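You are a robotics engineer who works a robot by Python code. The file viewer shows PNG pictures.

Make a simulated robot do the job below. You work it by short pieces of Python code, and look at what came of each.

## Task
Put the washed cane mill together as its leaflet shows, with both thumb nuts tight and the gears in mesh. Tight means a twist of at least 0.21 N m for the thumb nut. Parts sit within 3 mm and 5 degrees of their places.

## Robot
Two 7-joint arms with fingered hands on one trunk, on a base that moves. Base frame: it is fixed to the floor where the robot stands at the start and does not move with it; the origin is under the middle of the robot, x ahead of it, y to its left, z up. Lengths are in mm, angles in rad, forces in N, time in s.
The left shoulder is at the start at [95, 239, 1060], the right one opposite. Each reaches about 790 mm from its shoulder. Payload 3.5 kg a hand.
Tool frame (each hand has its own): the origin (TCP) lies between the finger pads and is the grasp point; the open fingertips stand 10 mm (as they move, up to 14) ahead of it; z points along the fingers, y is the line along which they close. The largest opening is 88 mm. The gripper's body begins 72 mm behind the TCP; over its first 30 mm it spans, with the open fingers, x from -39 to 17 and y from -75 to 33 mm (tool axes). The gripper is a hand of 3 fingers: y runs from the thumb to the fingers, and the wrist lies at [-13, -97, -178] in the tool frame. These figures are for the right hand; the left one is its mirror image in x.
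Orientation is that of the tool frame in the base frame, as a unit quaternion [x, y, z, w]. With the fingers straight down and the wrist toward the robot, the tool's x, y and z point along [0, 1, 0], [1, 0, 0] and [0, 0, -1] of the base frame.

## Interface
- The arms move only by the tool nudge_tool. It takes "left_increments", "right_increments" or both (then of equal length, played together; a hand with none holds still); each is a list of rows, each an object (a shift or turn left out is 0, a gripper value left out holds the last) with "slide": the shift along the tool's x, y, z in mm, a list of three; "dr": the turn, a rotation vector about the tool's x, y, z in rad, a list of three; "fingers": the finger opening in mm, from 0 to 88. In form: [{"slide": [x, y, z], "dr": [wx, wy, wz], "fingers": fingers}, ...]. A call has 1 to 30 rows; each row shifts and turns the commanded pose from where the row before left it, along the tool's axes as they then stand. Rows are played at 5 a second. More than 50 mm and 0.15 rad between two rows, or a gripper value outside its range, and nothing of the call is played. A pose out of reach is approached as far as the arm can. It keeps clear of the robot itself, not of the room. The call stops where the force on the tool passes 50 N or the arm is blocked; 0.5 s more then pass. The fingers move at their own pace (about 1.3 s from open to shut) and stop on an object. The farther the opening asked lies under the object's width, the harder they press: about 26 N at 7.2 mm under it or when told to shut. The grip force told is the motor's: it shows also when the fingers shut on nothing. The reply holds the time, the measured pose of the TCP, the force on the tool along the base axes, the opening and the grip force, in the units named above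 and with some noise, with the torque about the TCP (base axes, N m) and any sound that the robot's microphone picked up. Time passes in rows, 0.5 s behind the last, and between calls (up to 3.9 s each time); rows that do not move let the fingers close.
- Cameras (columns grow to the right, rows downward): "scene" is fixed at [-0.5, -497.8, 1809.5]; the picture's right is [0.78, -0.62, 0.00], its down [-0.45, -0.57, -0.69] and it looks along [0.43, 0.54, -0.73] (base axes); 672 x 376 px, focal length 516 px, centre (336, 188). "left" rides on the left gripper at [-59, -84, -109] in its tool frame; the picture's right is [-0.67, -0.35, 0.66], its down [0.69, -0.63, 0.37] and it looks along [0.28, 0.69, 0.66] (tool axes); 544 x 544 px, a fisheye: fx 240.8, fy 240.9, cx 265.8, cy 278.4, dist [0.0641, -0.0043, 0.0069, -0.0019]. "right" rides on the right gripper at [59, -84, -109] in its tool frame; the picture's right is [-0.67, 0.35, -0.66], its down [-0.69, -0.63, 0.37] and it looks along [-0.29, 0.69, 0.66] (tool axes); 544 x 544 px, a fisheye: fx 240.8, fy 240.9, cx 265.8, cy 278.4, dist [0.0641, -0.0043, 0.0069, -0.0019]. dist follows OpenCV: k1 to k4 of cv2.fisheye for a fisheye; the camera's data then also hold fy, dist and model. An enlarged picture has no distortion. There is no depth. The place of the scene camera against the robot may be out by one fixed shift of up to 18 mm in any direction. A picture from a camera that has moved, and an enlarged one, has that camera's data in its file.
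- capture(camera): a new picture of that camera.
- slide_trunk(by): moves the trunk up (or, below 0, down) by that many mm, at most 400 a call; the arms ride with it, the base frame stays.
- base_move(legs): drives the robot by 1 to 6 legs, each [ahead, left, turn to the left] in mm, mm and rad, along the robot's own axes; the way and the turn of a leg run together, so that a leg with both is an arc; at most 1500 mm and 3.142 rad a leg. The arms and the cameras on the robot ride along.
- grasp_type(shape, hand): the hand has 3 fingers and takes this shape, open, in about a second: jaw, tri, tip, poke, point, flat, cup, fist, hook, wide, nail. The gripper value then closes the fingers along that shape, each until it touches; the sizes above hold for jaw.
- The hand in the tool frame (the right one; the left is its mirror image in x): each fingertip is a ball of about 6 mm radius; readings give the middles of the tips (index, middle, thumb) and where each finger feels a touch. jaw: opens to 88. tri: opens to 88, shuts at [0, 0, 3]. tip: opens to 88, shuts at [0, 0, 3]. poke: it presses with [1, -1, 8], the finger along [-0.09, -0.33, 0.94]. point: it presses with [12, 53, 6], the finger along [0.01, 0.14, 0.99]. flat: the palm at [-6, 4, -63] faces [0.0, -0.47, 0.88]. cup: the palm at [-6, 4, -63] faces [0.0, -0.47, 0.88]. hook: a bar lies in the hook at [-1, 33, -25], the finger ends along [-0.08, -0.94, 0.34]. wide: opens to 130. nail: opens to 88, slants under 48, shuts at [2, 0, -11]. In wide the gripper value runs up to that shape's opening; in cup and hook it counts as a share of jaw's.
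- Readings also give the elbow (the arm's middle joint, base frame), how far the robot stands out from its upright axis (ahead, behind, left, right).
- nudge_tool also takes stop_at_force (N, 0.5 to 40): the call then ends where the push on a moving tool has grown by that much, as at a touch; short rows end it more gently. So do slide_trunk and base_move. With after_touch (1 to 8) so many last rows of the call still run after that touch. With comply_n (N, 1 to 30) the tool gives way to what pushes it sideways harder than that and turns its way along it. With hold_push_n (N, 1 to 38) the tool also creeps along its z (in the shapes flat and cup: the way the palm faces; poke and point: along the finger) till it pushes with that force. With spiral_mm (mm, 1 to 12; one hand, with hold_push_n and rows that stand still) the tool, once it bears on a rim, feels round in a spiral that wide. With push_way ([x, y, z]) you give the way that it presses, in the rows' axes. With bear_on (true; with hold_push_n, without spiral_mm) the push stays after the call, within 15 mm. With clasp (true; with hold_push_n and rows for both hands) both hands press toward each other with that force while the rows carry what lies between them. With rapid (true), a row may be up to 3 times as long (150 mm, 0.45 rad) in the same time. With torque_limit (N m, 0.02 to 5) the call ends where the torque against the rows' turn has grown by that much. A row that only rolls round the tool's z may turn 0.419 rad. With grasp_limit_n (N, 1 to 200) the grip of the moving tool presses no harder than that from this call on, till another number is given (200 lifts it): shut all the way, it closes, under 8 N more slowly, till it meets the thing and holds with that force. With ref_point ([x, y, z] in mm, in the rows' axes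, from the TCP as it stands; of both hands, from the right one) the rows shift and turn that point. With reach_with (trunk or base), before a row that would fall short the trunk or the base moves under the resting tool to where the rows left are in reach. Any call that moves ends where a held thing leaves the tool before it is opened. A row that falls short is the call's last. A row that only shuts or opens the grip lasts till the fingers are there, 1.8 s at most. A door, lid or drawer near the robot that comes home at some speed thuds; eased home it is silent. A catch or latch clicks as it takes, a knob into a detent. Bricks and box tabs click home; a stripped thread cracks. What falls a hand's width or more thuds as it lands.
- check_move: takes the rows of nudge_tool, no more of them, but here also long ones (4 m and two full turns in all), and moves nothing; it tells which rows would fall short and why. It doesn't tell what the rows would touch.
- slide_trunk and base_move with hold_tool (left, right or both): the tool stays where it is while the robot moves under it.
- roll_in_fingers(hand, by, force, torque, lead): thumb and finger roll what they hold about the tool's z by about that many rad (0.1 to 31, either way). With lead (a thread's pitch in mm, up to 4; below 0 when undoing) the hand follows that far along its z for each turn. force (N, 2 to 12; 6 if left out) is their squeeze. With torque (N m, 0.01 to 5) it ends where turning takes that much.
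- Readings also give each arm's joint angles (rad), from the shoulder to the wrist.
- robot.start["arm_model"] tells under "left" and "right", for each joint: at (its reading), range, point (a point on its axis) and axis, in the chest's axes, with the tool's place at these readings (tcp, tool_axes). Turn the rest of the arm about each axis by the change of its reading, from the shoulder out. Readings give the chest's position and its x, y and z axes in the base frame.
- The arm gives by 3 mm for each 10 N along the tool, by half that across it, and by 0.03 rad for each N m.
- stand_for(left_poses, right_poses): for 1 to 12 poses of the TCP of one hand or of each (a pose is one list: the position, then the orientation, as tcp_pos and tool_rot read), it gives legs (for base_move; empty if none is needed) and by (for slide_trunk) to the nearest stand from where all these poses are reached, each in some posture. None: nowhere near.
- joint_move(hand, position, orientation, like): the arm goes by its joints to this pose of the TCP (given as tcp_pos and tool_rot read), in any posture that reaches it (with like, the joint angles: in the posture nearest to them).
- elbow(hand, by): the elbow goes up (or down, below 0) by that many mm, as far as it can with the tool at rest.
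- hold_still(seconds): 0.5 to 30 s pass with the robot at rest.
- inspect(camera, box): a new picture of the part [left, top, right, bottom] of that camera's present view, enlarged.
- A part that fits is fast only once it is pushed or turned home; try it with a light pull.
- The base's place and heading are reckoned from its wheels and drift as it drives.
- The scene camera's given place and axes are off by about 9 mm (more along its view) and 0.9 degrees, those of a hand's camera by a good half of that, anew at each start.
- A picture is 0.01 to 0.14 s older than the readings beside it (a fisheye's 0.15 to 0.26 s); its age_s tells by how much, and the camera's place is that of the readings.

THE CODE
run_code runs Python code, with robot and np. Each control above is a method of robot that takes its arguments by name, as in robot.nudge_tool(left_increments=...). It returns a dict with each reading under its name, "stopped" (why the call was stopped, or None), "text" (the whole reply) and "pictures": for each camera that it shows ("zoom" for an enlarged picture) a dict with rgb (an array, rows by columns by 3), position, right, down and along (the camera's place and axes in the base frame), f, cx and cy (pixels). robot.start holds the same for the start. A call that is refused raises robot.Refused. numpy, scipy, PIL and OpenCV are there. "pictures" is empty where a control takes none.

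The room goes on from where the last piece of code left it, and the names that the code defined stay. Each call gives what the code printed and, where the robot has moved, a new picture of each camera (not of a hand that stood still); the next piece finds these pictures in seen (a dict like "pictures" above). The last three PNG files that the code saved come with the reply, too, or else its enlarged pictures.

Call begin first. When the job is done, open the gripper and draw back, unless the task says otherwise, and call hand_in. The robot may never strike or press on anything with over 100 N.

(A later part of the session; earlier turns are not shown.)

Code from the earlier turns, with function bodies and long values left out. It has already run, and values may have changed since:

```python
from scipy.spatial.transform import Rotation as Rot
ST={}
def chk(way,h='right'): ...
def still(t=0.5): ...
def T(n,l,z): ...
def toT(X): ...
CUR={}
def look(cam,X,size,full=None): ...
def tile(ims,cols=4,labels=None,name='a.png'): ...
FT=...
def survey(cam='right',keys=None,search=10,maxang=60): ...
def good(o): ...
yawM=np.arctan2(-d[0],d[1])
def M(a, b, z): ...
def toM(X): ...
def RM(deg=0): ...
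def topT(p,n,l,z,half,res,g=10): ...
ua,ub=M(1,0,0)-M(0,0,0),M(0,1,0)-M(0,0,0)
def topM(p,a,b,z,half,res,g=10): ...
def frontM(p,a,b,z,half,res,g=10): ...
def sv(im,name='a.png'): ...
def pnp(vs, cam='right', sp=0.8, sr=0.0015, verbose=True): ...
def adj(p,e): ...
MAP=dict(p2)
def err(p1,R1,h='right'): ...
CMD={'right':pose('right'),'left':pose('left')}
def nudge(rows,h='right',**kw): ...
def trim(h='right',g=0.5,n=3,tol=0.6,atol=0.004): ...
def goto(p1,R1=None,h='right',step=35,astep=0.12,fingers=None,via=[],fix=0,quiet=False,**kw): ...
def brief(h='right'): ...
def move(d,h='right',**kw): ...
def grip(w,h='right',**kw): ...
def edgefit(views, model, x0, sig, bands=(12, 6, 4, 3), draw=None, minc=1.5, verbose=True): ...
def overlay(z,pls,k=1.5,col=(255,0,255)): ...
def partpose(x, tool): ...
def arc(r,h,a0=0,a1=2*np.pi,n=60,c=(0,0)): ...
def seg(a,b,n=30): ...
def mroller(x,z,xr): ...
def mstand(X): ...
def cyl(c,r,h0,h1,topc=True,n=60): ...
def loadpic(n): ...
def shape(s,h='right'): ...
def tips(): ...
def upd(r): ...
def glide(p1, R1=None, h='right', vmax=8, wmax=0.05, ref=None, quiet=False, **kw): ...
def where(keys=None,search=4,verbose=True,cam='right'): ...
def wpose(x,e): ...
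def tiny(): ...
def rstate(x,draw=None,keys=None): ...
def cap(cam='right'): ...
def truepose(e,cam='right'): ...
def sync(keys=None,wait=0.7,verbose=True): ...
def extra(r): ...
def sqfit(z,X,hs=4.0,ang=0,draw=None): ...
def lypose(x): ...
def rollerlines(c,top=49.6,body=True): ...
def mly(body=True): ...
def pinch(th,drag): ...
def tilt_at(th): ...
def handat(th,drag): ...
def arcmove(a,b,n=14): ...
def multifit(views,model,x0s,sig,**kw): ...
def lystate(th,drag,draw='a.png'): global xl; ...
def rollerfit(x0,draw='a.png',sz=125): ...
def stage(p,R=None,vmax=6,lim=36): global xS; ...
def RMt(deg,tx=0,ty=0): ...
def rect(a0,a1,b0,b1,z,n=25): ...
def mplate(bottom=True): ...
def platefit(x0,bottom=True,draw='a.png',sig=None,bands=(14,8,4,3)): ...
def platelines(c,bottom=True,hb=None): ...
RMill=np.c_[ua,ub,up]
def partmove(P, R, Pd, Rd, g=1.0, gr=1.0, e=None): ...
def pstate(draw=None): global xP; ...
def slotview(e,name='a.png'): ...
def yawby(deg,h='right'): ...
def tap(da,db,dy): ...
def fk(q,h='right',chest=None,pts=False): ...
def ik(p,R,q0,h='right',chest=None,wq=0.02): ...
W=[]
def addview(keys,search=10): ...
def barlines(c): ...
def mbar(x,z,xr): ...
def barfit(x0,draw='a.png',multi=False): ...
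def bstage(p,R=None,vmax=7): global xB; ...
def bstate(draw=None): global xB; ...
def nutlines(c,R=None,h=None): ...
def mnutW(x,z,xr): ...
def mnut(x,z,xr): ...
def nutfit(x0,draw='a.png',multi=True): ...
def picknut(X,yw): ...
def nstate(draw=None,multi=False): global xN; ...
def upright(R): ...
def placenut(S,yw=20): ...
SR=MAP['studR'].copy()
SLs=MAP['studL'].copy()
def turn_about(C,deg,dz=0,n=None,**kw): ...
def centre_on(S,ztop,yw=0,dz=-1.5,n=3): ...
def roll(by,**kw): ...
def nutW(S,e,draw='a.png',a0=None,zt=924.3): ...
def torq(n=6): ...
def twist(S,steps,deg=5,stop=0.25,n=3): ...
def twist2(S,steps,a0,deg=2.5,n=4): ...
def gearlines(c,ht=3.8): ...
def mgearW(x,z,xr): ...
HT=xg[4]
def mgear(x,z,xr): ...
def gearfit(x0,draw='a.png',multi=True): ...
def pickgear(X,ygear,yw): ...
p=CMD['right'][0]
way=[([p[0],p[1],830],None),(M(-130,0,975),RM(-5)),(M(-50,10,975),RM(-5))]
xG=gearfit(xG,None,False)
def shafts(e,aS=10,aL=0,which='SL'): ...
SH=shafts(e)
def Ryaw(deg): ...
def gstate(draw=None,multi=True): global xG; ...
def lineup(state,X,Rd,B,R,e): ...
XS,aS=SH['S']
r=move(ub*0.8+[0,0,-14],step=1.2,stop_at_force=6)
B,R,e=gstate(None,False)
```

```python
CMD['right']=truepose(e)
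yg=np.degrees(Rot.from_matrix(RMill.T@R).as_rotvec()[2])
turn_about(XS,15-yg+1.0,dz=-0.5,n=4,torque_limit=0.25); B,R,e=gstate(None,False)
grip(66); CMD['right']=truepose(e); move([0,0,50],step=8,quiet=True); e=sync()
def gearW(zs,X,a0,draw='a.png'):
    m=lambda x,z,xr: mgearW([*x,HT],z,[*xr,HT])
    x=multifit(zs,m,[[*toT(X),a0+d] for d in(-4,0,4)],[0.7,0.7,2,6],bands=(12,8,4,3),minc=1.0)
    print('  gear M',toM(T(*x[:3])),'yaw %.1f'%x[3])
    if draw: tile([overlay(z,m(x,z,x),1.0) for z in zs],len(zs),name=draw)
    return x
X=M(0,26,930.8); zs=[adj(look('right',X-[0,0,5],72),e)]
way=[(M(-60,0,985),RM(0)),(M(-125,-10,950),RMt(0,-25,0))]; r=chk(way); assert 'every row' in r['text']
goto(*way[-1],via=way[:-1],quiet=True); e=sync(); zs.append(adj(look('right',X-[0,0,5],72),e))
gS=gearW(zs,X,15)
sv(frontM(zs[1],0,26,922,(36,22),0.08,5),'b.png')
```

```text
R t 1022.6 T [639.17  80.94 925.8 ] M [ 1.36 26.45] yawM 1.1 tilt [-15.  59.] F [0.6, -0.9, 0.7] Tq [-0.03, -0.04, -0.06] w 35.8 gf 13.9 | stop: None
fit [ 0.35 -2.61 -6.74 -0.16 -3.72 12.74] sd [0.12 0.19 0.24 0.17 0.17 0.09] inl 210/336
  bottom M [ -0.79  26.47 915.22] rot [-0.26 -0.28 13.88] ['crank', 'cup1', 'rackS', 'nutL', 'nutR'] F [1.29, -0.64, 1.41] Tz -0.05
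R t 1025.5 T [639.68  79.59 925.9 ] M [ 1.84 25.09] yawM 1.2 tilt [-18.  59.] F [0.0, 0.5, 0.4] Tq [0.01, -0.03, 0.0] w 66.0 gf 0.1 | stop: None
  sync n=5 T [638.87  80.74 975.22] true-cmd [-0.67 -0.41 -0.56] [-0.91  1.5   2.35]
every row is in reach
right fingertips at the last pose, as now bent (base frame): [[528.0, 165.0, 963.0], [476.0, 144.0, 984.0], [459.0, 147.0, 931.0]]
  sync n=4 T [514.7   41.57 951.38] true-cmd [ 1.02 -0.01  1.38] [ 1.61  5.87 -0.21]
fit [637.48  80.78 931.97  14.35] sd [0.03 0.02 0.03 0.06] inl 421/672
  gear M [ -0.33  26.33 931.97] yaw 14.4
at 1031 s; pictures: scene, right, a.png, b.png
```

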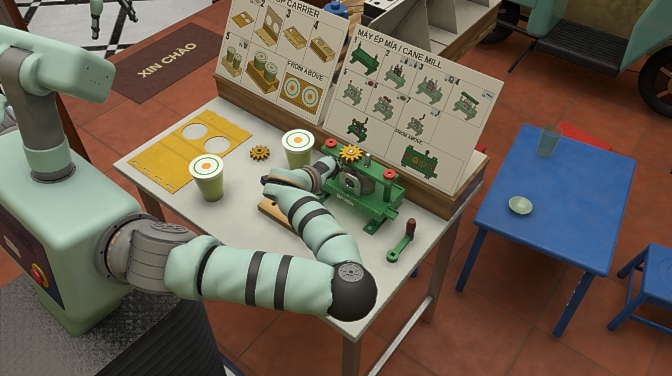

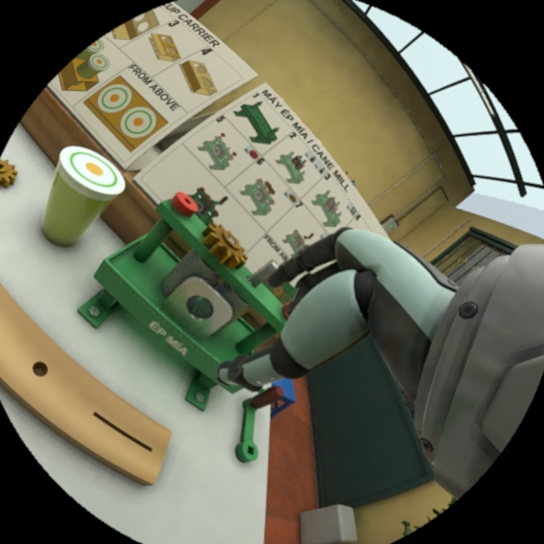

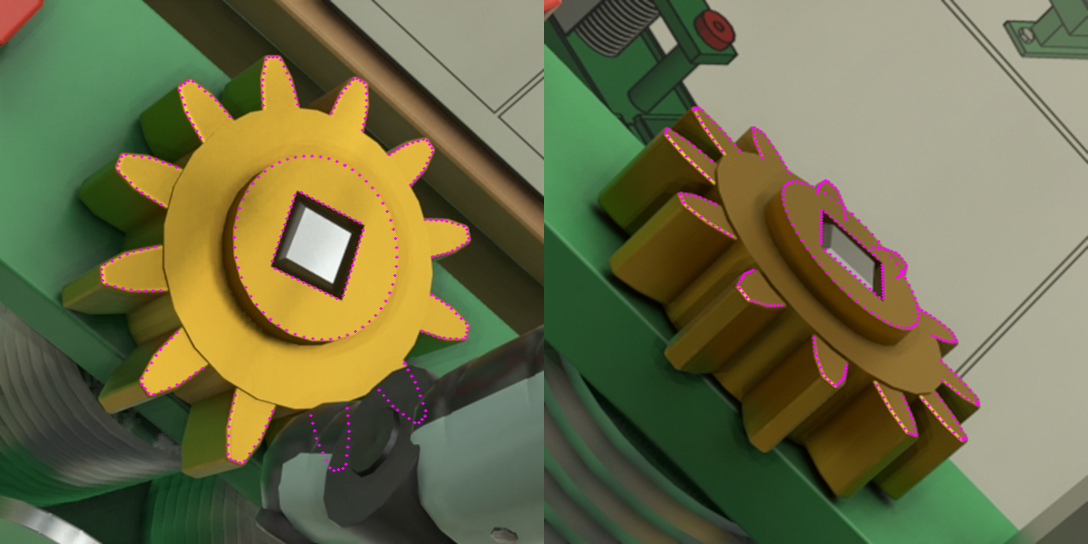

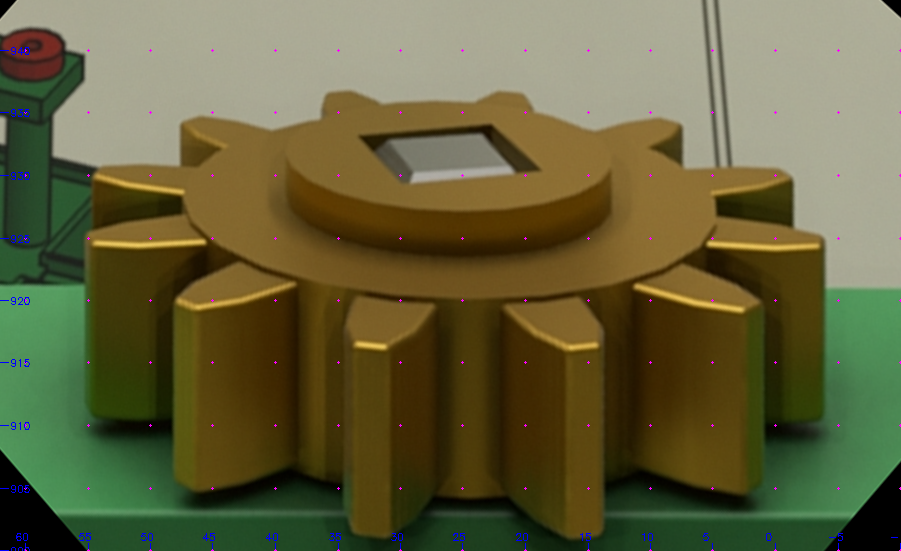

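```python
G2=MAP['gear2'].copy()
x2=gearW([W[1]['gear2']['za']],G2,0,None) if False else None
z=W[1]['gear2']['za']; m=lambda x,z,xr: mgearW([*x,HT],z,[*xr,HT])
x2=multifit([z],m,[[*toT(G2),a] for a in range(0,90,6)],[0.7,0.7,1,6],bands=(12,8,4,3),minc=1.0); print(x2)
sv(overlay(z,m(x2,z,x2),1.0))
for yw in (x2[3]%30-15,x2[3]%30+15,x2[3]%30+45):
    print('yaw',yw); chk([(M(-125,0,1000),RM(0)),(G2+[0,0,220],RM(yw)),(G2+[0,0,-7],RM(yw))])
    qq,er,mg=ik(G2+[0,0,-7],RM(yw),np.array(ST['right_joint angles'])); print(qq,er,mg,[toT(p).round() for p in fk(qq,pts=True)[2][[3,5,6]]])
```

```text
fit [598.6  389.06 781.3   33.  ] sd [0.3  0.08 0.51 0.04] inl 317/336
[598.6  389.06 781.3   33.  ]
yaw -12.001654808615434
every row is in reach
right fingertips at the last pose, as now bent (base frame): [[535.0, 515.0, 767.0], [493.0, 506.0, 809.0], [456.0, 511.0, 768.0]]
[ 1.55 -0.16 -1.48  0.5   1.18 -1.27  1.79] 0.0028540048232933157 0.24302912616987454 [array([ 327.,  186., 1038.]), array([503., 395., 949.]), array([535., 389., 905.])]
yaw 17.998345191384566
every row is in reach
right fingertips at the last pose, as now bent (base frame): [[529.0, 534.0, 767.0], [497.0, 505.0, 809.0], [463.0, 491.0, 768.0]]
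[ 1.47  0.07 -1.39  0.81  1.09 -1.01  1.26] 0.0002068790576432834 0.4684292282057081 [array([ 355.,  120., 1030.]), array([513., 345., 949.]), array([545., 356., 905.])]
yaw 47.998345191384566
every row is in reach
right fingertips at the last pose, as now bent (base frame): [[514.0, 548.0, 767.0], [501.0, 507.0, 809.0], [478.0, 477.0, 768.0]]
[ 1.43  0.11 -1.3   0.73  1.46 -0.79  0.29] 0.0002675858430034388 0.5070828165222474 [array([ 357.,  106., 1025.]), array([547., 308., 949.]), array([569., 333., 905.])]
at 1031 s; pictures: scene, a.png
```

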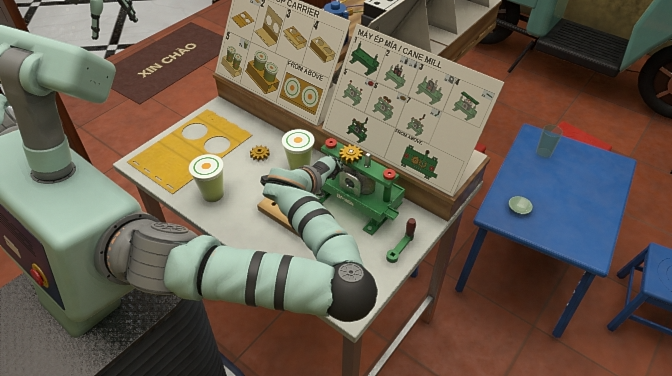

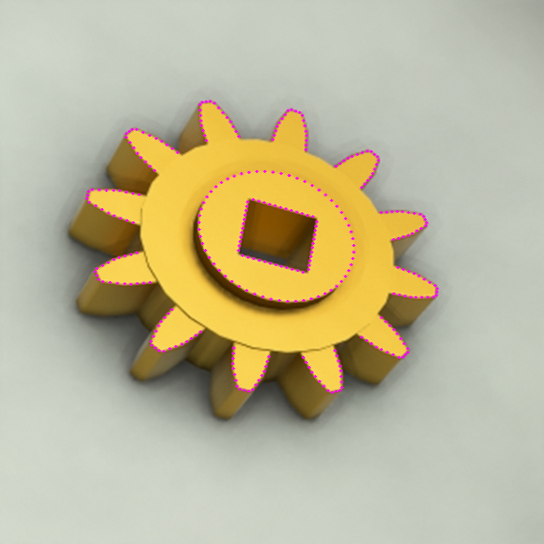

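```python
way=[(M(-125,0,1000),RM(0)),(G2+[0,0,210],RM(18)),(G2+[0,0,110],RM(18))]
goto(*way[-1],via=way[:-1],fingers=66,step=30); e=sync()
goto(G2+[0,0,45],RM(18),step=10,stop_at_force=4); e=sync(); print(ST['right_joint angles'],toT(ST['right_elbow']))
x2=gearW([adj(look('right',G2-[0,0,5],72),e),W[1]['gear2']['za'],W[3]['gear2']['za']],G2,33,None)
cap('left'); z=look('left',G2+[-30,-20,80],420); sv(z['rgb'])
```

```text
R t 1035.0 T [599.7  389.42 885.9 ] M [-30.97 335.76] yawM 18.3 tilt [3. 1.] F [0.9, 0.2, 0.0] Tq [0.0, -0.04, 0.01] w 66.0 gf 0.0 | stop: None
  sync n=2 T [600.19 390.57 886.84] true-cmd [-0.22  1.06 -1.14] [ 1.86 -2.56  3.83]
R t 1038.7 T [598.02 387.03 822.9 ] M [-32.7  333.41] yawM 18.1 tilt [3. 1.] F [0.3, 0.0, 1.2] Tq [0.0, 0.01, -0.04] w 66.0 gf 0.1 | stop: None
  sync n=1 T [598.59 388.6  821.84] true-cmd [-1.82 -0.91 -1.13] [ 2.83 -3.58  4.54]
[1.497, 0.176, -1.292, 1.037, 1.115, -1.203, 1.335] [ 371.29   92.91 1048.3 ]
fit [600.42 389.53 778.09  33.04] sd [0.03 0.01 0.03 0.03] inl 759/1008
  gear M [-30.24 335.86 778.09] yaw 33.0
at 1039 s; pictures: scene, right, a.png
```

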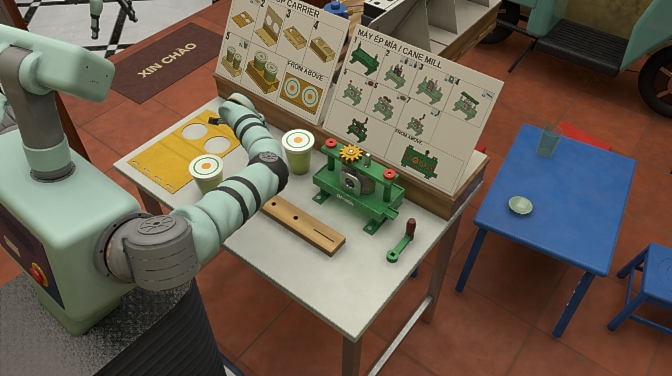

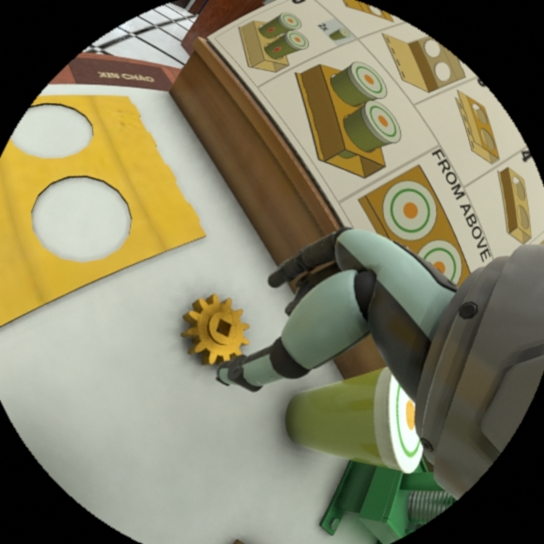

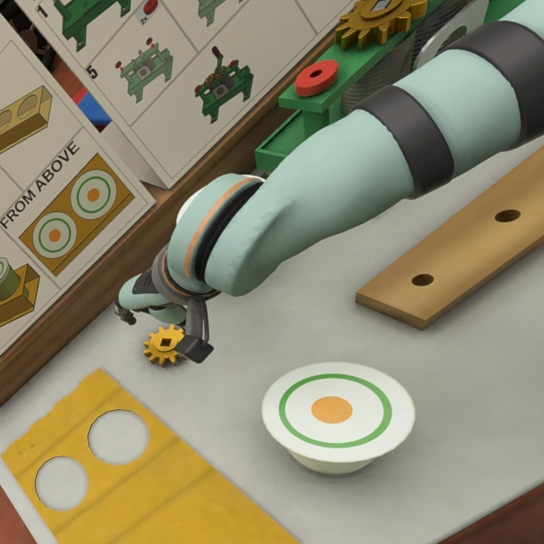

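```python
def where(keys=None,search=4,verbose=True,cam='right'):
    v=survey(cam,keys=keys or list(MAP),search=search,maxang=70)
    if not any(good(o) for k,o in v.items() if k in MAP): print('  (no landmark)'); return np.zeros(6),v
    return pnp(v,verbose=verbose),v
xG=pickgear(T(*x2[:3]),x2[3],x2[3]-15); MAP.pop('gear2')
```

```text
(no landmark)
  sync n=0 T [602.1  388.75 793.63] true-cmd [ 1.68 -0.78  0.33] [-8.33  3.58 -5.21]
fit [-2.22 -0.62 -6.2  -0.2   0.07 14.69] sd [0.1  0.15 0.18 0.15 0.14 0.09] inl 228/336
R t 1045.3 T [598.46 388.06 773.  ] M [-32.23 334.43] yawM 18.2 tilt [ 1. -3.] F [-0.5, -0.5, -0.2] Tq [0.0, 0.0, 0.01] w 54.5 gf 0.0 | stop: None
R t 1046.6 T [598.54 387.94 772.7 ] M [-32.16 334.31] yawM 18.2 tilt [ 1. -3.] F [-0.5, -1.1, -0.5] Tq [-0.03, -0.01, 0.01] w 42.6 gf 6.0 | stop: None
   tips [[0.4, 27.2, 2.5], [-6.8, -3.5, -47.1], [0.5, -28.3, 1.8]] touch [[-0.1, 25.7, 3.2], None, [-0.3, -25.5, 2.2]] mean [0.16, -0.65, 0.44]
R t 1047.8 T [598.49 388.16 772.7 ] M [-32.21 334.52] yawM 18.3 tilt [ 2. -1.] F [-0.1, 0.4, 0.1] Tq [0.02, 0.01, 0.01] w 38.9 gf 13.9 | stop: None
   tips [[-0.2, 24.7, 3.5], [-6.9, -1.6, -48.8], [0.8, -26.5, 3.1]] touch [[-1.3, 24.9, 4.6], None, [0.4, -24.0, 3.0]] mean [-0.1, -0.09, 0.1]
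R t 1050.5 T [602.41 388.28 779.9 ] M [-28.28 334.56] yawM 18.3 tilt [ 2. -1.] F [0.1, -1.0, -0.9] Tq [-0.02, -0.04, 0.0] w 36.8 gf 13.6 | stop: None
   tips [[-1.4, 24.9, 3.0], [-6.9, -1.6, -48.8], [-0.4, -25.0, 2.1]] touch [[-1.1, 24.0, 4.4], None, [-0.1, -23.7, 2.8]] mean [-0.27, -0.13, -2.01]
fit [ 0.11 -1.15 -5.98 -0.14 -1.58 14.04] sd [0.11 0.17 0.21 0.19 0.14 0.09] inl 226/336
at 1051 s; pictures: scene, right, a.png
```

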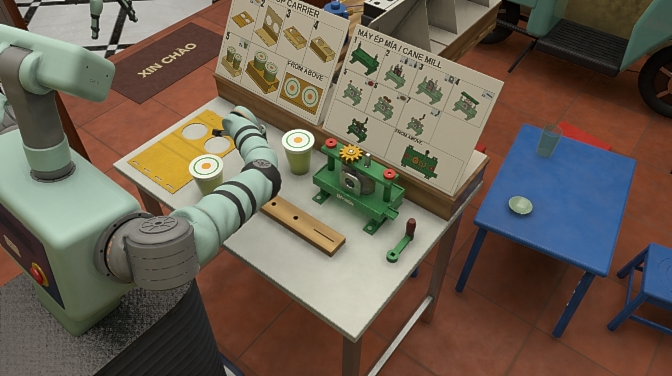

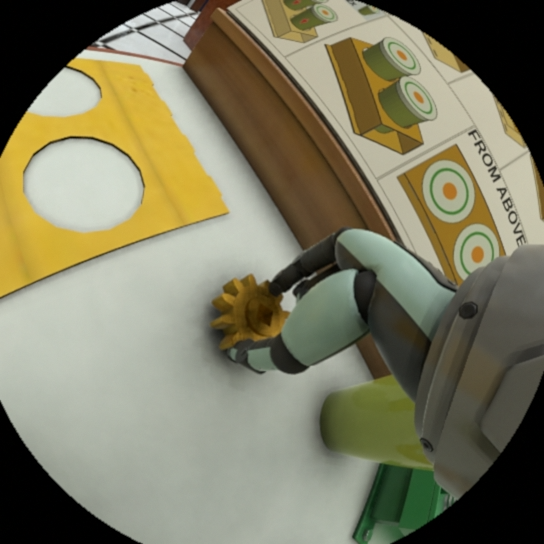

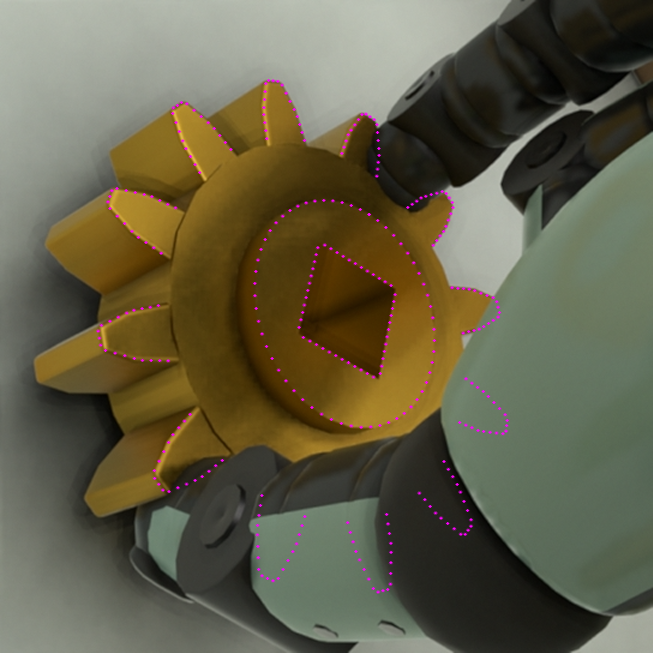

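```python
p=CMD['right'][0]
way=[([p[0],p[1],900],None),(T(585,370,990),RM(15)),(M(-75,120,995),RM(0)),(M(-45,-26,990),RM(-14))]
r=chk(way+[(M(0,-26,975),RM(-14)),(M(0,-26,922),RM(-14))]); assert 'every row' in r['text']
for wv in way: 
    r=glide(*wv,vmax=11,quiet=True); assert not r['stopped']
MAP['gearS']=T(*gS[:3])-[0,0,0.3]; FT['gearS']=(MAP['gearS'],12.8)
e=sync(); B,R,e=gstate(None,True)
XL,aL=SH['L']
B,R,e=lineup(gstate,XL,Ryaw(aL),B,R,e)
r=move([0,0,-(B[2]-XL[2]+17)],step=1.5,stop_at_force=4); B,R,e=gstate('a.png')
```

```text
every row is in reach
right fingertips at the last pose, as now bent (base frame): [[639.0, 167.0, 917.0], [612.0, 161.0, 969.0], [589.0, 168.0, 917.0]]
  sync n=5 T [593.32  25.42 989.69] true-cmd [-0.71 -2.02 -0.31] [ 2.47 -1.61  5.34]
fit [ 1.16 -1.64 -5.71  0.29 -2.78 14.31] sd [0.13 0.2  0.25 0.16 0.17 0.08] inl 208/336
  bottom M [-47.38 -27.22 978.11] rot [-2.52  0.83  0.62] ['crank', 'cup1', 'rackS', 'nutL', 'gearS'] F [-0.26, 0.01, -1.94] Tz 0.01
fit [ 1.34 -1.9  -6.01  0.48 -3.08 14.19] sd [0.1  0.16 0.19 0.16 0.15 0.08] inl 213/336
  bottom M [ -0.47 -26.14 963.17] rot [-0.26  0.4  -0.27] ['crank', 'rackS', 'nutL', 'gearS'] F [0.1, 0.06, -2.08] Tz -0.01
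fit [ 1.36 -1.93 -6.04  0.51 -3.04 14.23] sd [0.1  0.16 0.19 0.15 0.15 0.09] inl 219/336
  bottom M [  0.6  -25.22 955.88] rot [0.1  0.13 0.27] ['crank', 'rackS', 'nutL', 'gearS'] F [-0.07, -0.01, -1.81] Tz 0.02
fit [ 1.27 -1.75 -5.82  0.31 -3.06 14.27] sd [0.1  0.16 0.2  0.16 0.16 0.08] inl 216/336
  bottom M [  0.48 -26.5  952.91] rot [ 0.02 -0.06  0.31] ['crank', 'rackS', 'nutL', 'gearS'] F [-0.2, -0.23, -2.25] Tz 0.0
   > stopped in row 5 (right hand): the force on the tool changed by as much as was asked; the commanded pose now lies on the row's line, as far along as the tool got
R t 1079.2 T [640.01  26.79 960.8 ] M [  0.95 -27.71] yawM -14.1 tilt [ 4. 55.] F [-1.5, 1.0, -3.4] Tq [0.03, 0.01, -0.04] w 34.6 gf 14.4 | stop: stopped in row 5 (right hand): the force on the tool changed by as much as was asked; the commanded pose now lies on the row's line, as far along as the tool got
fit [ 1.56 -2.4  -5.96  0.37 -2.95 13.87] sd [0.1  0.15 0.19 0.16 0.15 0.09] inl 213/336
  bottom M [ -0.95 -25.3  949.54] rot [ 0.16 -0.03 -0.1 ] ['crank', 'rackS', 'nutL', 'gearS'] F [-1.73, 0.79, -2.48] Tz -0.03
at 1080 s; pictures: scene, right, a.png
```

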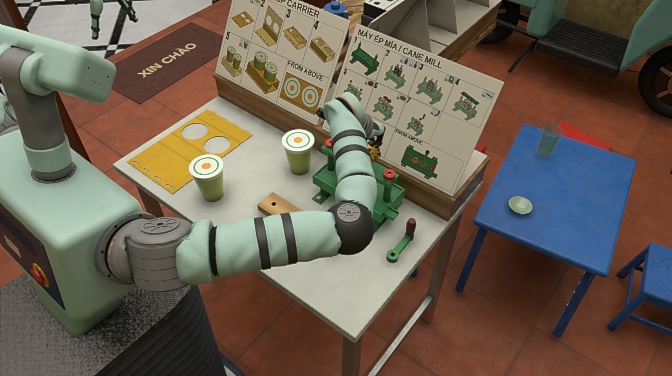

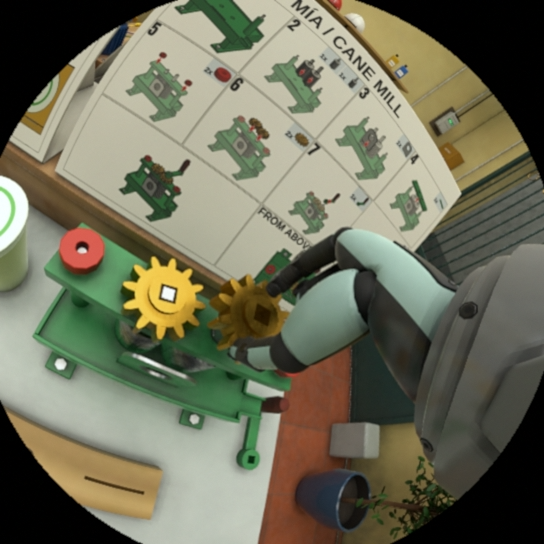

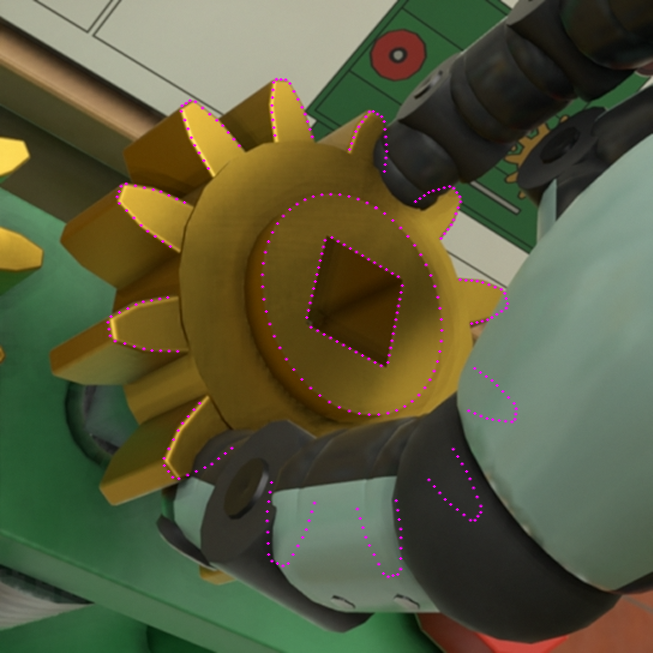

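```python
move(-ua*1.2+ub*0.7,quiet=True)
r=move([0,0,-17],step=1.5,stop_at_force=5); B,R,e=gstate(None,False)
z=adj(look('right',M(0,0,930),50),e); sv(topM(z,0,0,929,(22,18),0.07,5))
```

```text
R t 1083.0 T [639.61  27.29 943.8 ] M [  0.57 -27.2 ] yawM -14.1 tilt [ 4. 55.] F [1.1, 0.6, -2.2] Tq [0.03, 0.01, 0.03] w 34.6 gf 14.3 | stop: None
fit [ 1.48 -1.76 -5.43  0.23 -3.86 14.12] sd [0.13 0.2  0.25 0.2  0.17 0.09] inl 202/336
  bottom M [ -1.62 -25.43 932.49] rot [-0.69 -0.07  0.14] ['crank', 'rackS', 'nutL'] F [0.53, 0.08, -2.3] Tz 0.02
at 1084 s; pictures: scene, right, a.png
```

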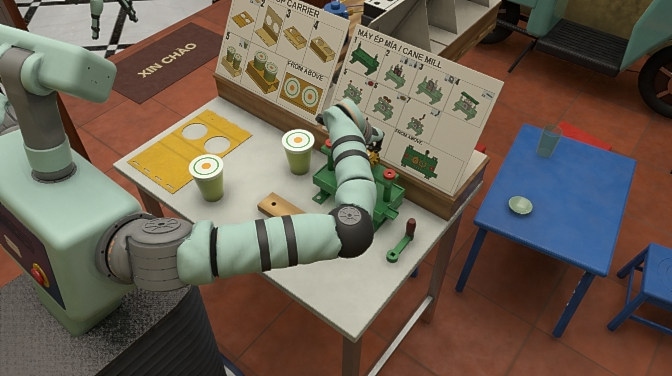

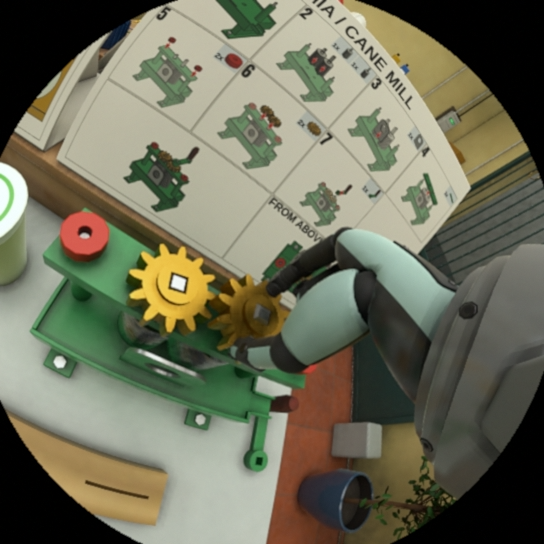

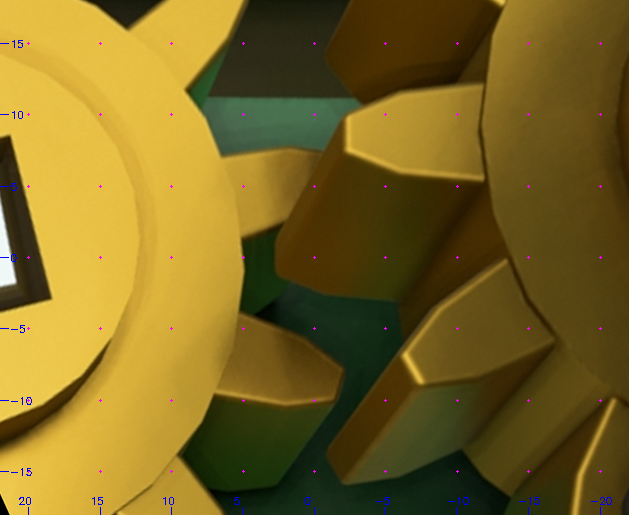

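```python
r=move([0,0,-22],step=1.2,stop_at_force=6)
print(r['text'][:1200])
```

```text
> stopped in row 18 (right hand): the force on the tool changed by as much as was asked; the commanded pose now lies on the row's line, as far along as the tool got
R t 1087.8 T [639.44  27.43 927.9 ] M [  0.4  -27.05] yawM -13.9 tilt [ 7. 55.] F [0.1, 1.1, -1.2] Tq [0.05, 0.05, -0.01] w 34.4 gf 14.0 | stop: stopped in row 18 (right hand): the force on the tool changed by as much as was asked; the commanded pose now lies on the row's line, as far along as the tool got
time_s: 1087.8
left_tcp_pos: [244.6, 630.5, 1210.8]
left_tool_rot: [0.621, 0.784, -0.001, -0.001]
left_ft_force: [1.1, 0.8, 0.2]
left_torque: [0.02, 0.02, 0.03]
left_grip_width: 87.7
left_finger_force: 0.1
left_shape: jaw
left_fingertips: [[-4.5, 49.0, 2.0], [9.2, 50.0, 2.8], [0.3, -49.5, 0.6]]
left_joint angles: [0.656, 2.417, 0.087, 2.073, 2.576, -1.332, 1.023]
left_elbow: [-122.5, 702.7, 1339.1]
right_tcp_pos: [617.2, 169.4, 927.9]
right_tool_rot: [0.705, 0.709, 0.022, -0.017]
right_ft_force: [0.1, 1.1, -1.2]
right_torque: [0.05, 0.05, -0.01]
right_grip_width: 34.4
right_finger_force: 14.0
right_shape: tip
right_fingertips: [[0.3, 23.5, 3.1], [-6.9, -1.6, -48.8], [1.0, -23.6, 2.1]]
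right_touch: [[-0.3, 23.3, 4.4], -, [0.6, -23.1, 3.1]]
right_joint angles: [1.351, 1.066, -1.079, 1.583, 1.356, -1.429, 1.548]
right_elbow: [343.0, -83.6, 1107.3]
right joints allow a turn about the tool's z of: [1.745, -1.92]
trunk travel left (down, up): [-200.0, 255.0]
robot x, y, heading: [-61.2, 267.0, 0.229]
stands out: [684.0, 259.0, 519.0, 496.0]
chest position: [-36.8, 268.2, 1120.9]
chest axes: [[0.959, 0.2233, -0.1743], [-0.2268, 0.9739, -0.0004], [0.1697, 0.0399, 0.9847]]
stopped in row 18
at 1088 s; pictures: scene, right
```

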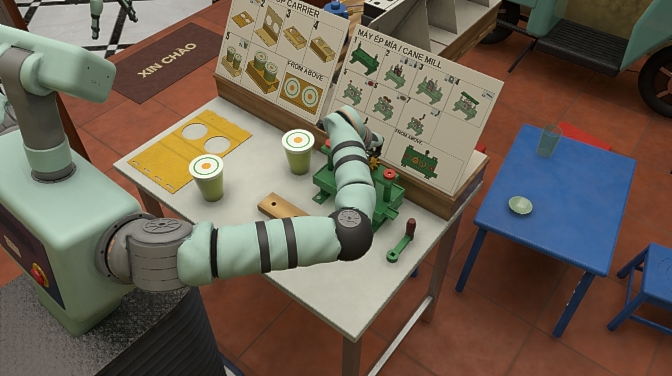

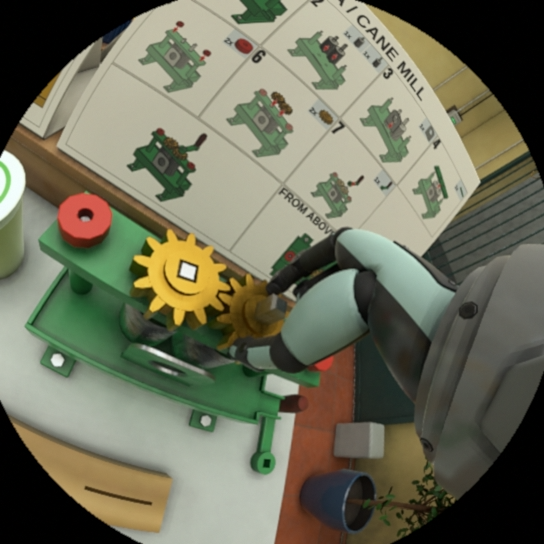

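```python
B,R,e=gstate('a.png')
z=look('right',M(0,0,925),110); sv(z['rgb'],'b.png')
```

```text
fit [ 1.79 -2.11 -5.78  0.34 -3.34 13.92] sd [0.14 0.22 0.28 0.18 0.19 0.11] inl 170/336
  bottom M [ -1.31 -25.25 915.72] rot [-0.22  0.02 -0.03] ['crank', 'rackS', 'nutL', 'gearS'] F [-0.55, 1.22, -0.98] Tz 0.0
at 1088 s; pictures: scene, a.png, b.png
```

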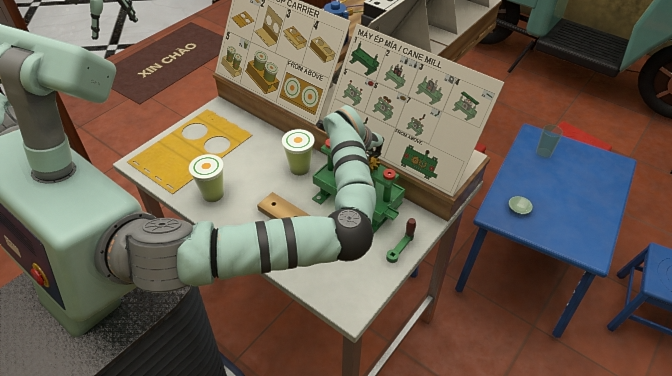

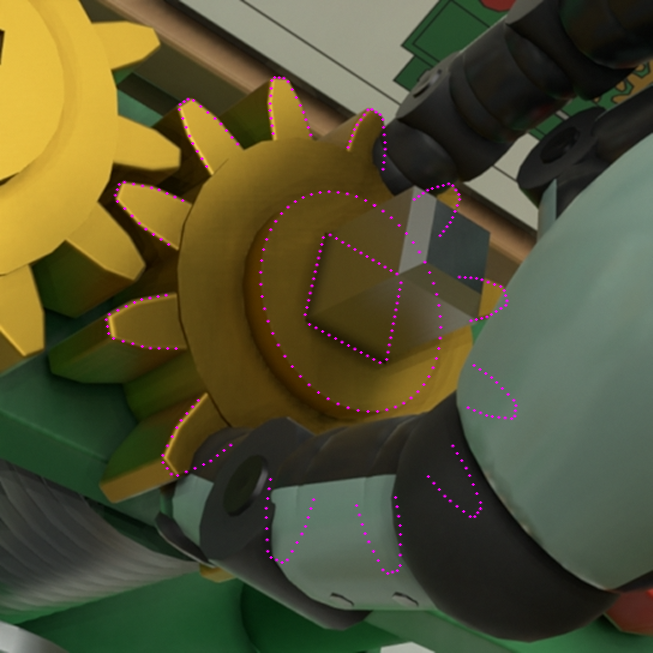

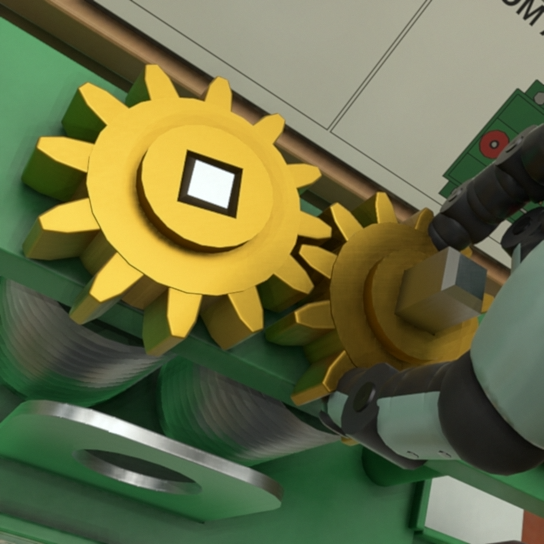

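```python
r=grip(62)
r=move([0,0,12],step=3)
r=move([0,0,58],step=12)
e=sync()
z1=adj(look('right',M(0,-26,925),80),e); 
z=look('right',M(0,0,925),130); sv(z['rgb'],'b.png')
x=gearW([z1],M(0,-26,931.9),0)
```

```text
R t 1090.0 T [638.88  26.33 926.6 ] M [ -0.19 -28.14] yawM -14.0 tilt [ 7. 52.] F [-0.2, -1.8, 0.2] Tq [0.03, 0.02, -0.01] w 59.7 gf 0.0 | stop: None
R t 1091.1 T [639.16  25.34 939.5 ] M [  0.07 -29.14] yawM -14.0 tilt [ 7. 52.] F [0.0, 1.1, 0.6] Tq [0.0, -0.04, 0.02] w 58.9 gf 0.2 | stop: None
R t 1092.5 T [638.38  25.93 996.9 ] M [ -0.7  -28.53] yawM -14.0 tilt [ 7. 52.] F [1.2, -0.5, -0.1] Tq [0.02, 0.03, -0.02] w 58.9 gf 0.0 | stop: None
  sync n=3 T [638.13  26.59 997.84] true-cmd [-1.31 -0.84 -0.06] [ 0.5  -0.56 -1.3 ]
fit [637.39  29.05 934.38   0.21] sd [0.12 0.11 0.29 0.04] inl 269/336
  gear M [ -1.61 -25.38 934.37] yaw 0.2
at 1093 s; pictures: scene, right, b.png, a.png
```

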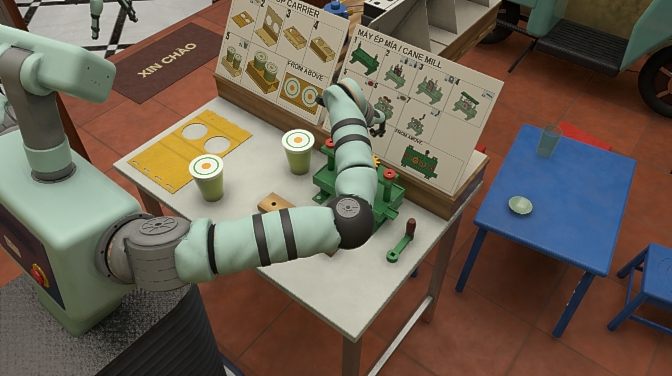

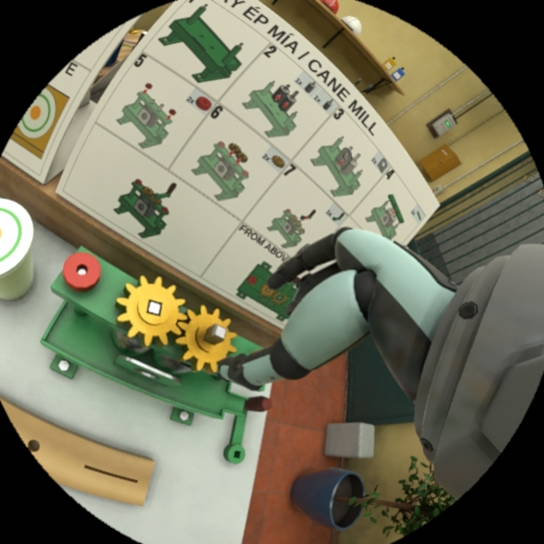

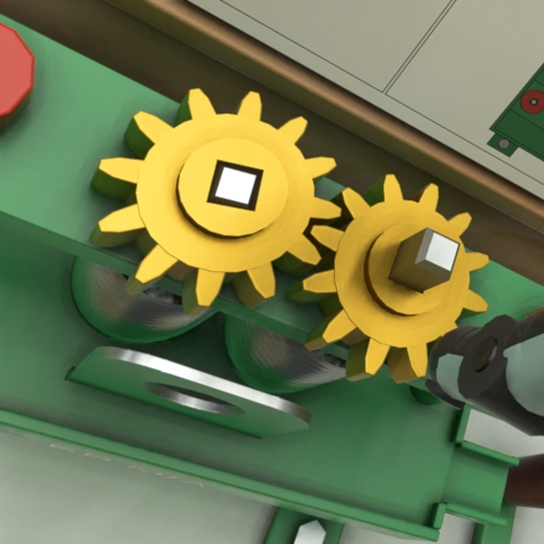

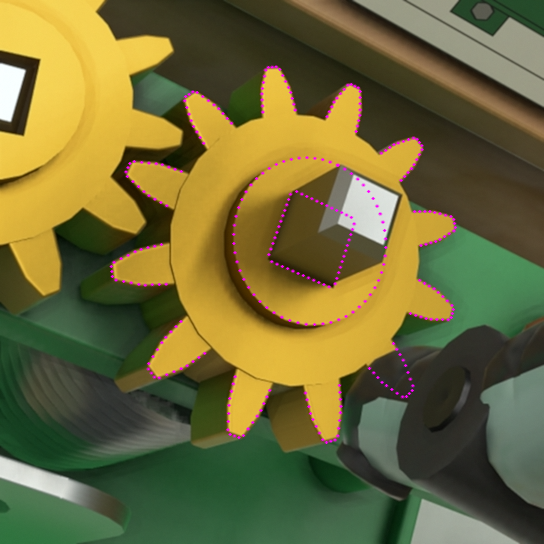

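```python
zS=adj(look('right',M(0,26,925),80),e)
xs=gearW([zS],M(0,26,931.9),14.4,None)
chk([(T(600,-60,1000),RM(-14)),(T(560,-130,960),RM(-14))])
glide(T(600,-60,1000),RM(-14),vmax=15)
e2=sync()
z2=adj(look('right',M(0,-26,925),80),e2); zS2=adj(look('right',M(0,26,925),80),e2)
x=gearW([z2],M(0,-26,931.9),0,None); xs=gearW([zS2],M(0,26,931.9),14.4,None)
x=gearW([z1,z2],M(0,-26,931.9),0,'a.png'); xs=gearW([zS,zS2],M(0,26,931.9),14.4,'b.png')
```

```text
fit [636.66  80.67 934.    14.36] sd [0.11 0.03 0.26 0.04] inl 315/336
  gear M [ -1.14  26.24 934.  ] yaw 14.4
every row is in reach
right fingertips at the last pose, as now bent (base frame): [[612.0, 0.0, 957.0], [572.0, -7.0, 1000.0], [537.0, 1.0, 958.0]]
R t 1096.1 T [601.85 -60.6  999.  ] M [ -39.22 -114.19] yawM -14.2 tilt [ 0. -3.] F [0.4, 0.4, 0.5] Tq [0.01, 0.0, -0.02] w 58.9 gf 0.1 | stop: None
  sync n=4 T [601.19 -59.56 999.11] true-cmd [ 1.19  0.44 -0.89] [-3.35 -0.08 -5.71]
fit [637.23  28.28 933.67   0.27] sd [0.17 0.03 0.28 0.04] inl 284/336
  gear M [ -1.79 -26.15 933.67] yaw 0.3
fit [636.46  80.09 933.42  14.41] sd [0.19 0.11 0.31 0.05] inl 328/336
  gear M [ -1.36  25.66 933.42] yaw 14.4
fit [638.06  28.38 932.48   0.25] sd [0.04 0.02 0.06 0.04] inl 484/672
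  gear M [ -0.96 -26.07 932.48] yaw 0.3
fit [637.25  80.51 932.32  14.38] sd [0.04 0.02 0.07 0.04] inl 537/672
  gear M [ -0.56  26.06 932.32] yaw 14.4
at 1097 s; pictures: scene, right, a.png, b.png
```

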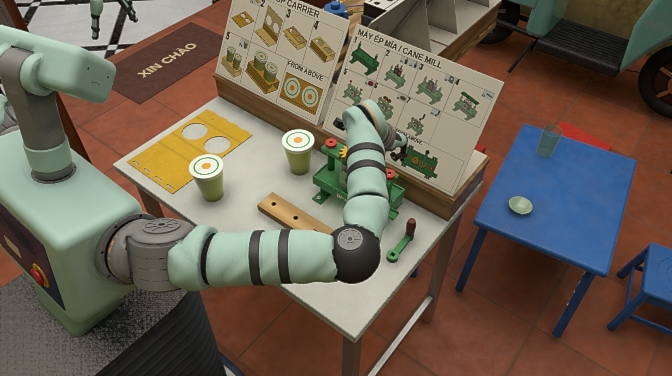

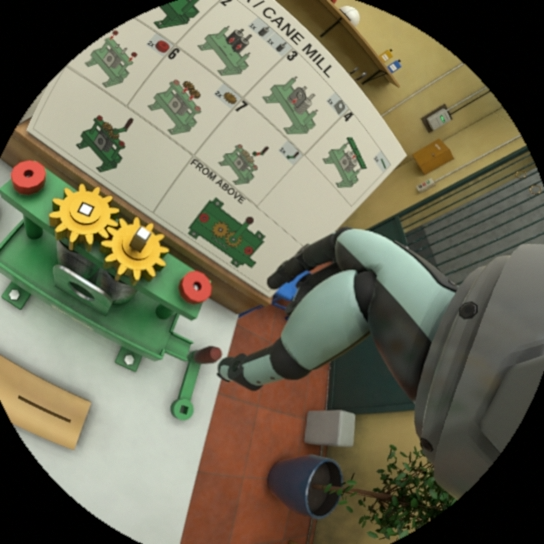

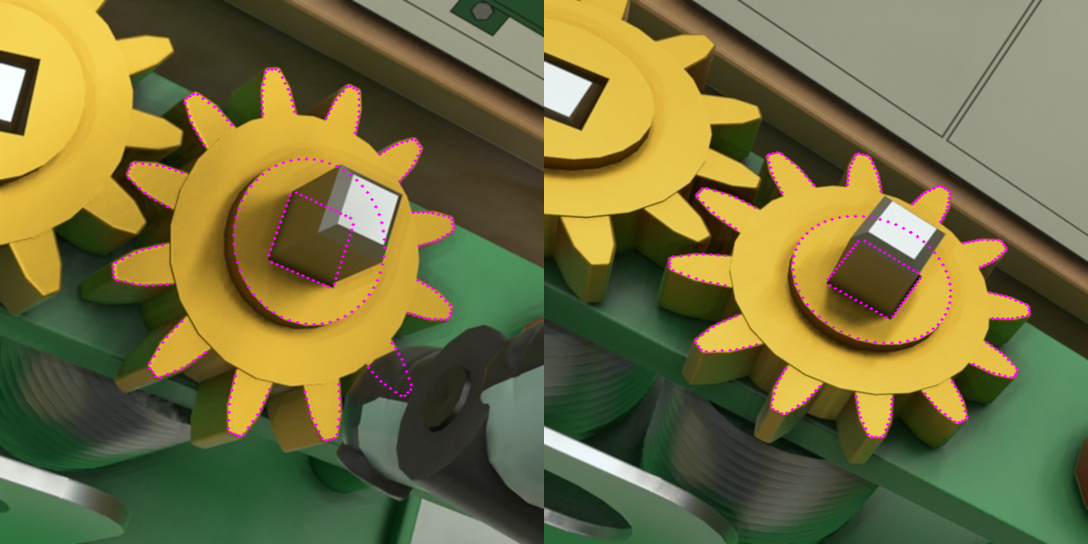

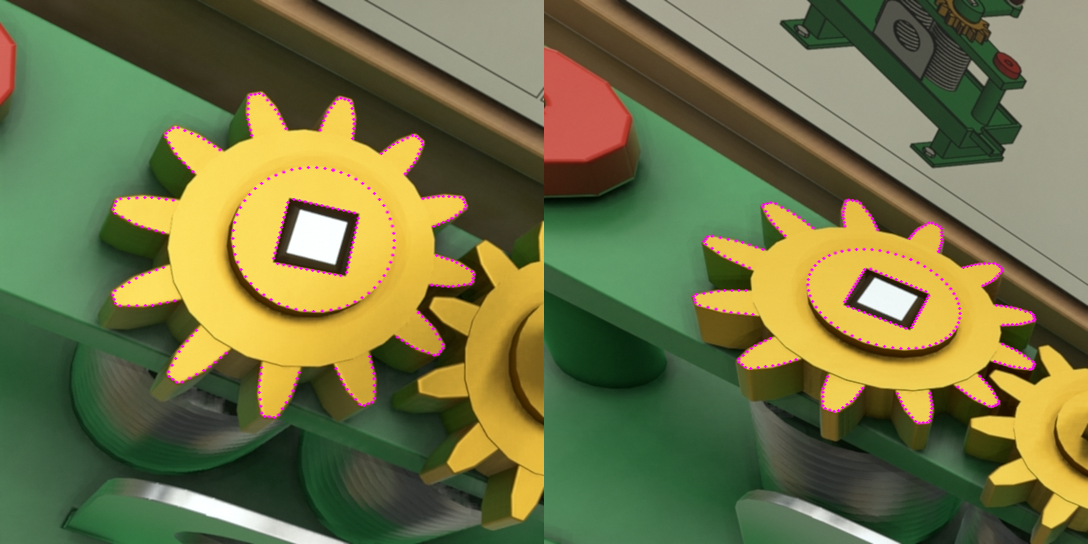

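```python
MAP_keep=dict(MAP); print(MAP)
p=CUR['right']
zA=robot.inspect(camera='right',box=[175,180,285,290])['pictures']['zoom']
zB=robot.inspect(camera='right',box=[205,125,310,200])['pictures']['zoom']
zC=adj(look('right',T(582,-125,785),125),e2)
sv(zA['rgb'],'a.png'); sv(zB['rgb'],'b.png'); sv(zC['rgb'],'c.png')
CV=[zC]
```

```text
{'crank': array([559.99,  -2.72, 775.53]), 'cup1': array([558.98, 394.05, 870.37]), 'rackL': array([416.16, 308.76, 781.51]), 'rackS': array([435.06, 233.95, 781.51]), 'nutL': array([588.02, 282.93, 925.3 ]), 'nutR': array([632.32, 108.07, 925.3 ]), 'gearS': array([603.38, 220.97, 931.67])}
at 1097 s; pictures: a.png, b.png, c.png
```

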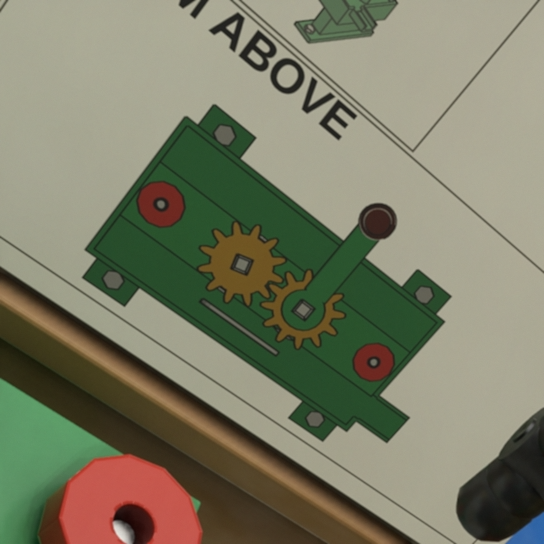

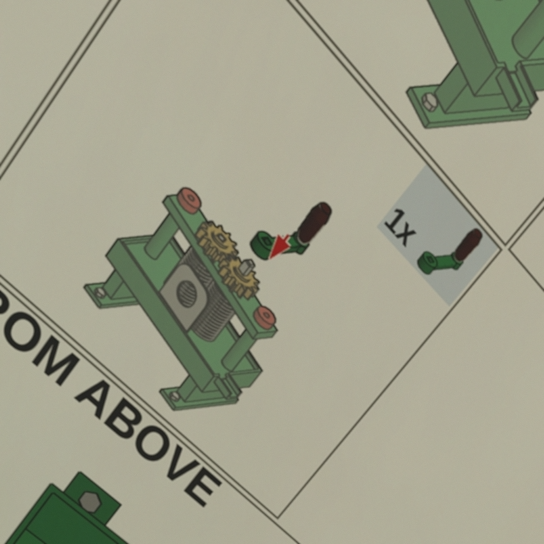

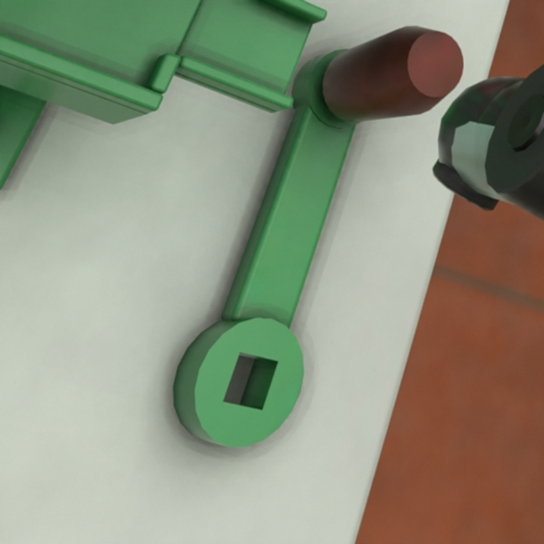

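```python
chk([(T(570,-150,960),RM(30)),(T(575,-135,900),RM(90)),(T(575,-127,772),RM(90)),(T(575,-127,1000),RM(90)),(M(30,-26,1000),RM(90)),(M(30,-26,938),RM(90))])
```

```text
right hand would fall short: row 10, 11 (row 10: the arm is stretched; short by 45.0 mm and 0.0 rad; the last pose is in reach with the trunk moved by -50.0 mm; with reach_with the robot looks for a place from which the rows are in reach)
right fingertips at the last pose, as now bent (base frame): [[635.0, 214.0, 935.0], [652.0, 177.0, 978.0], [653.0, 141.0, 936.0]]
at 1097 s; pictures: scene
```

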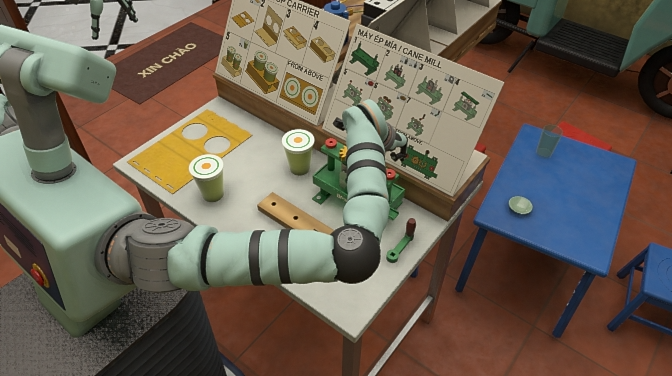

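```python
print('base T',toT(np.array([-61.2,267,0])),'chest T',toT(np.array(ST['chest position'])),'yawM',yawM)
def P7(p,R): return [float(v) for v in p]+[float(v) for v in Rot.from_matrix(R).as_quat()]
r=robot.stand_for(right_poses=[P7(T(575,-127,770),RM(92)),P7(T(575,-127,990),RM(90)),P7(M(30,-26,985),RM(90)),P7(M(30,-26,936),RM(90))]); print(r['text'])
sc=CUR['scene']
sv(topT(sc,300,100,760.7,600,1.5,50),'a.png')
```

```text
base T [ -0.09 273.92   0.  ] chest T [  23.66  269.21 1122.  ] yawM 0.24811134087624095
legs: [[150.0, -75.0, 0.0]]
by: 0.0
at 1097 s; pictures: scene, a.png
```

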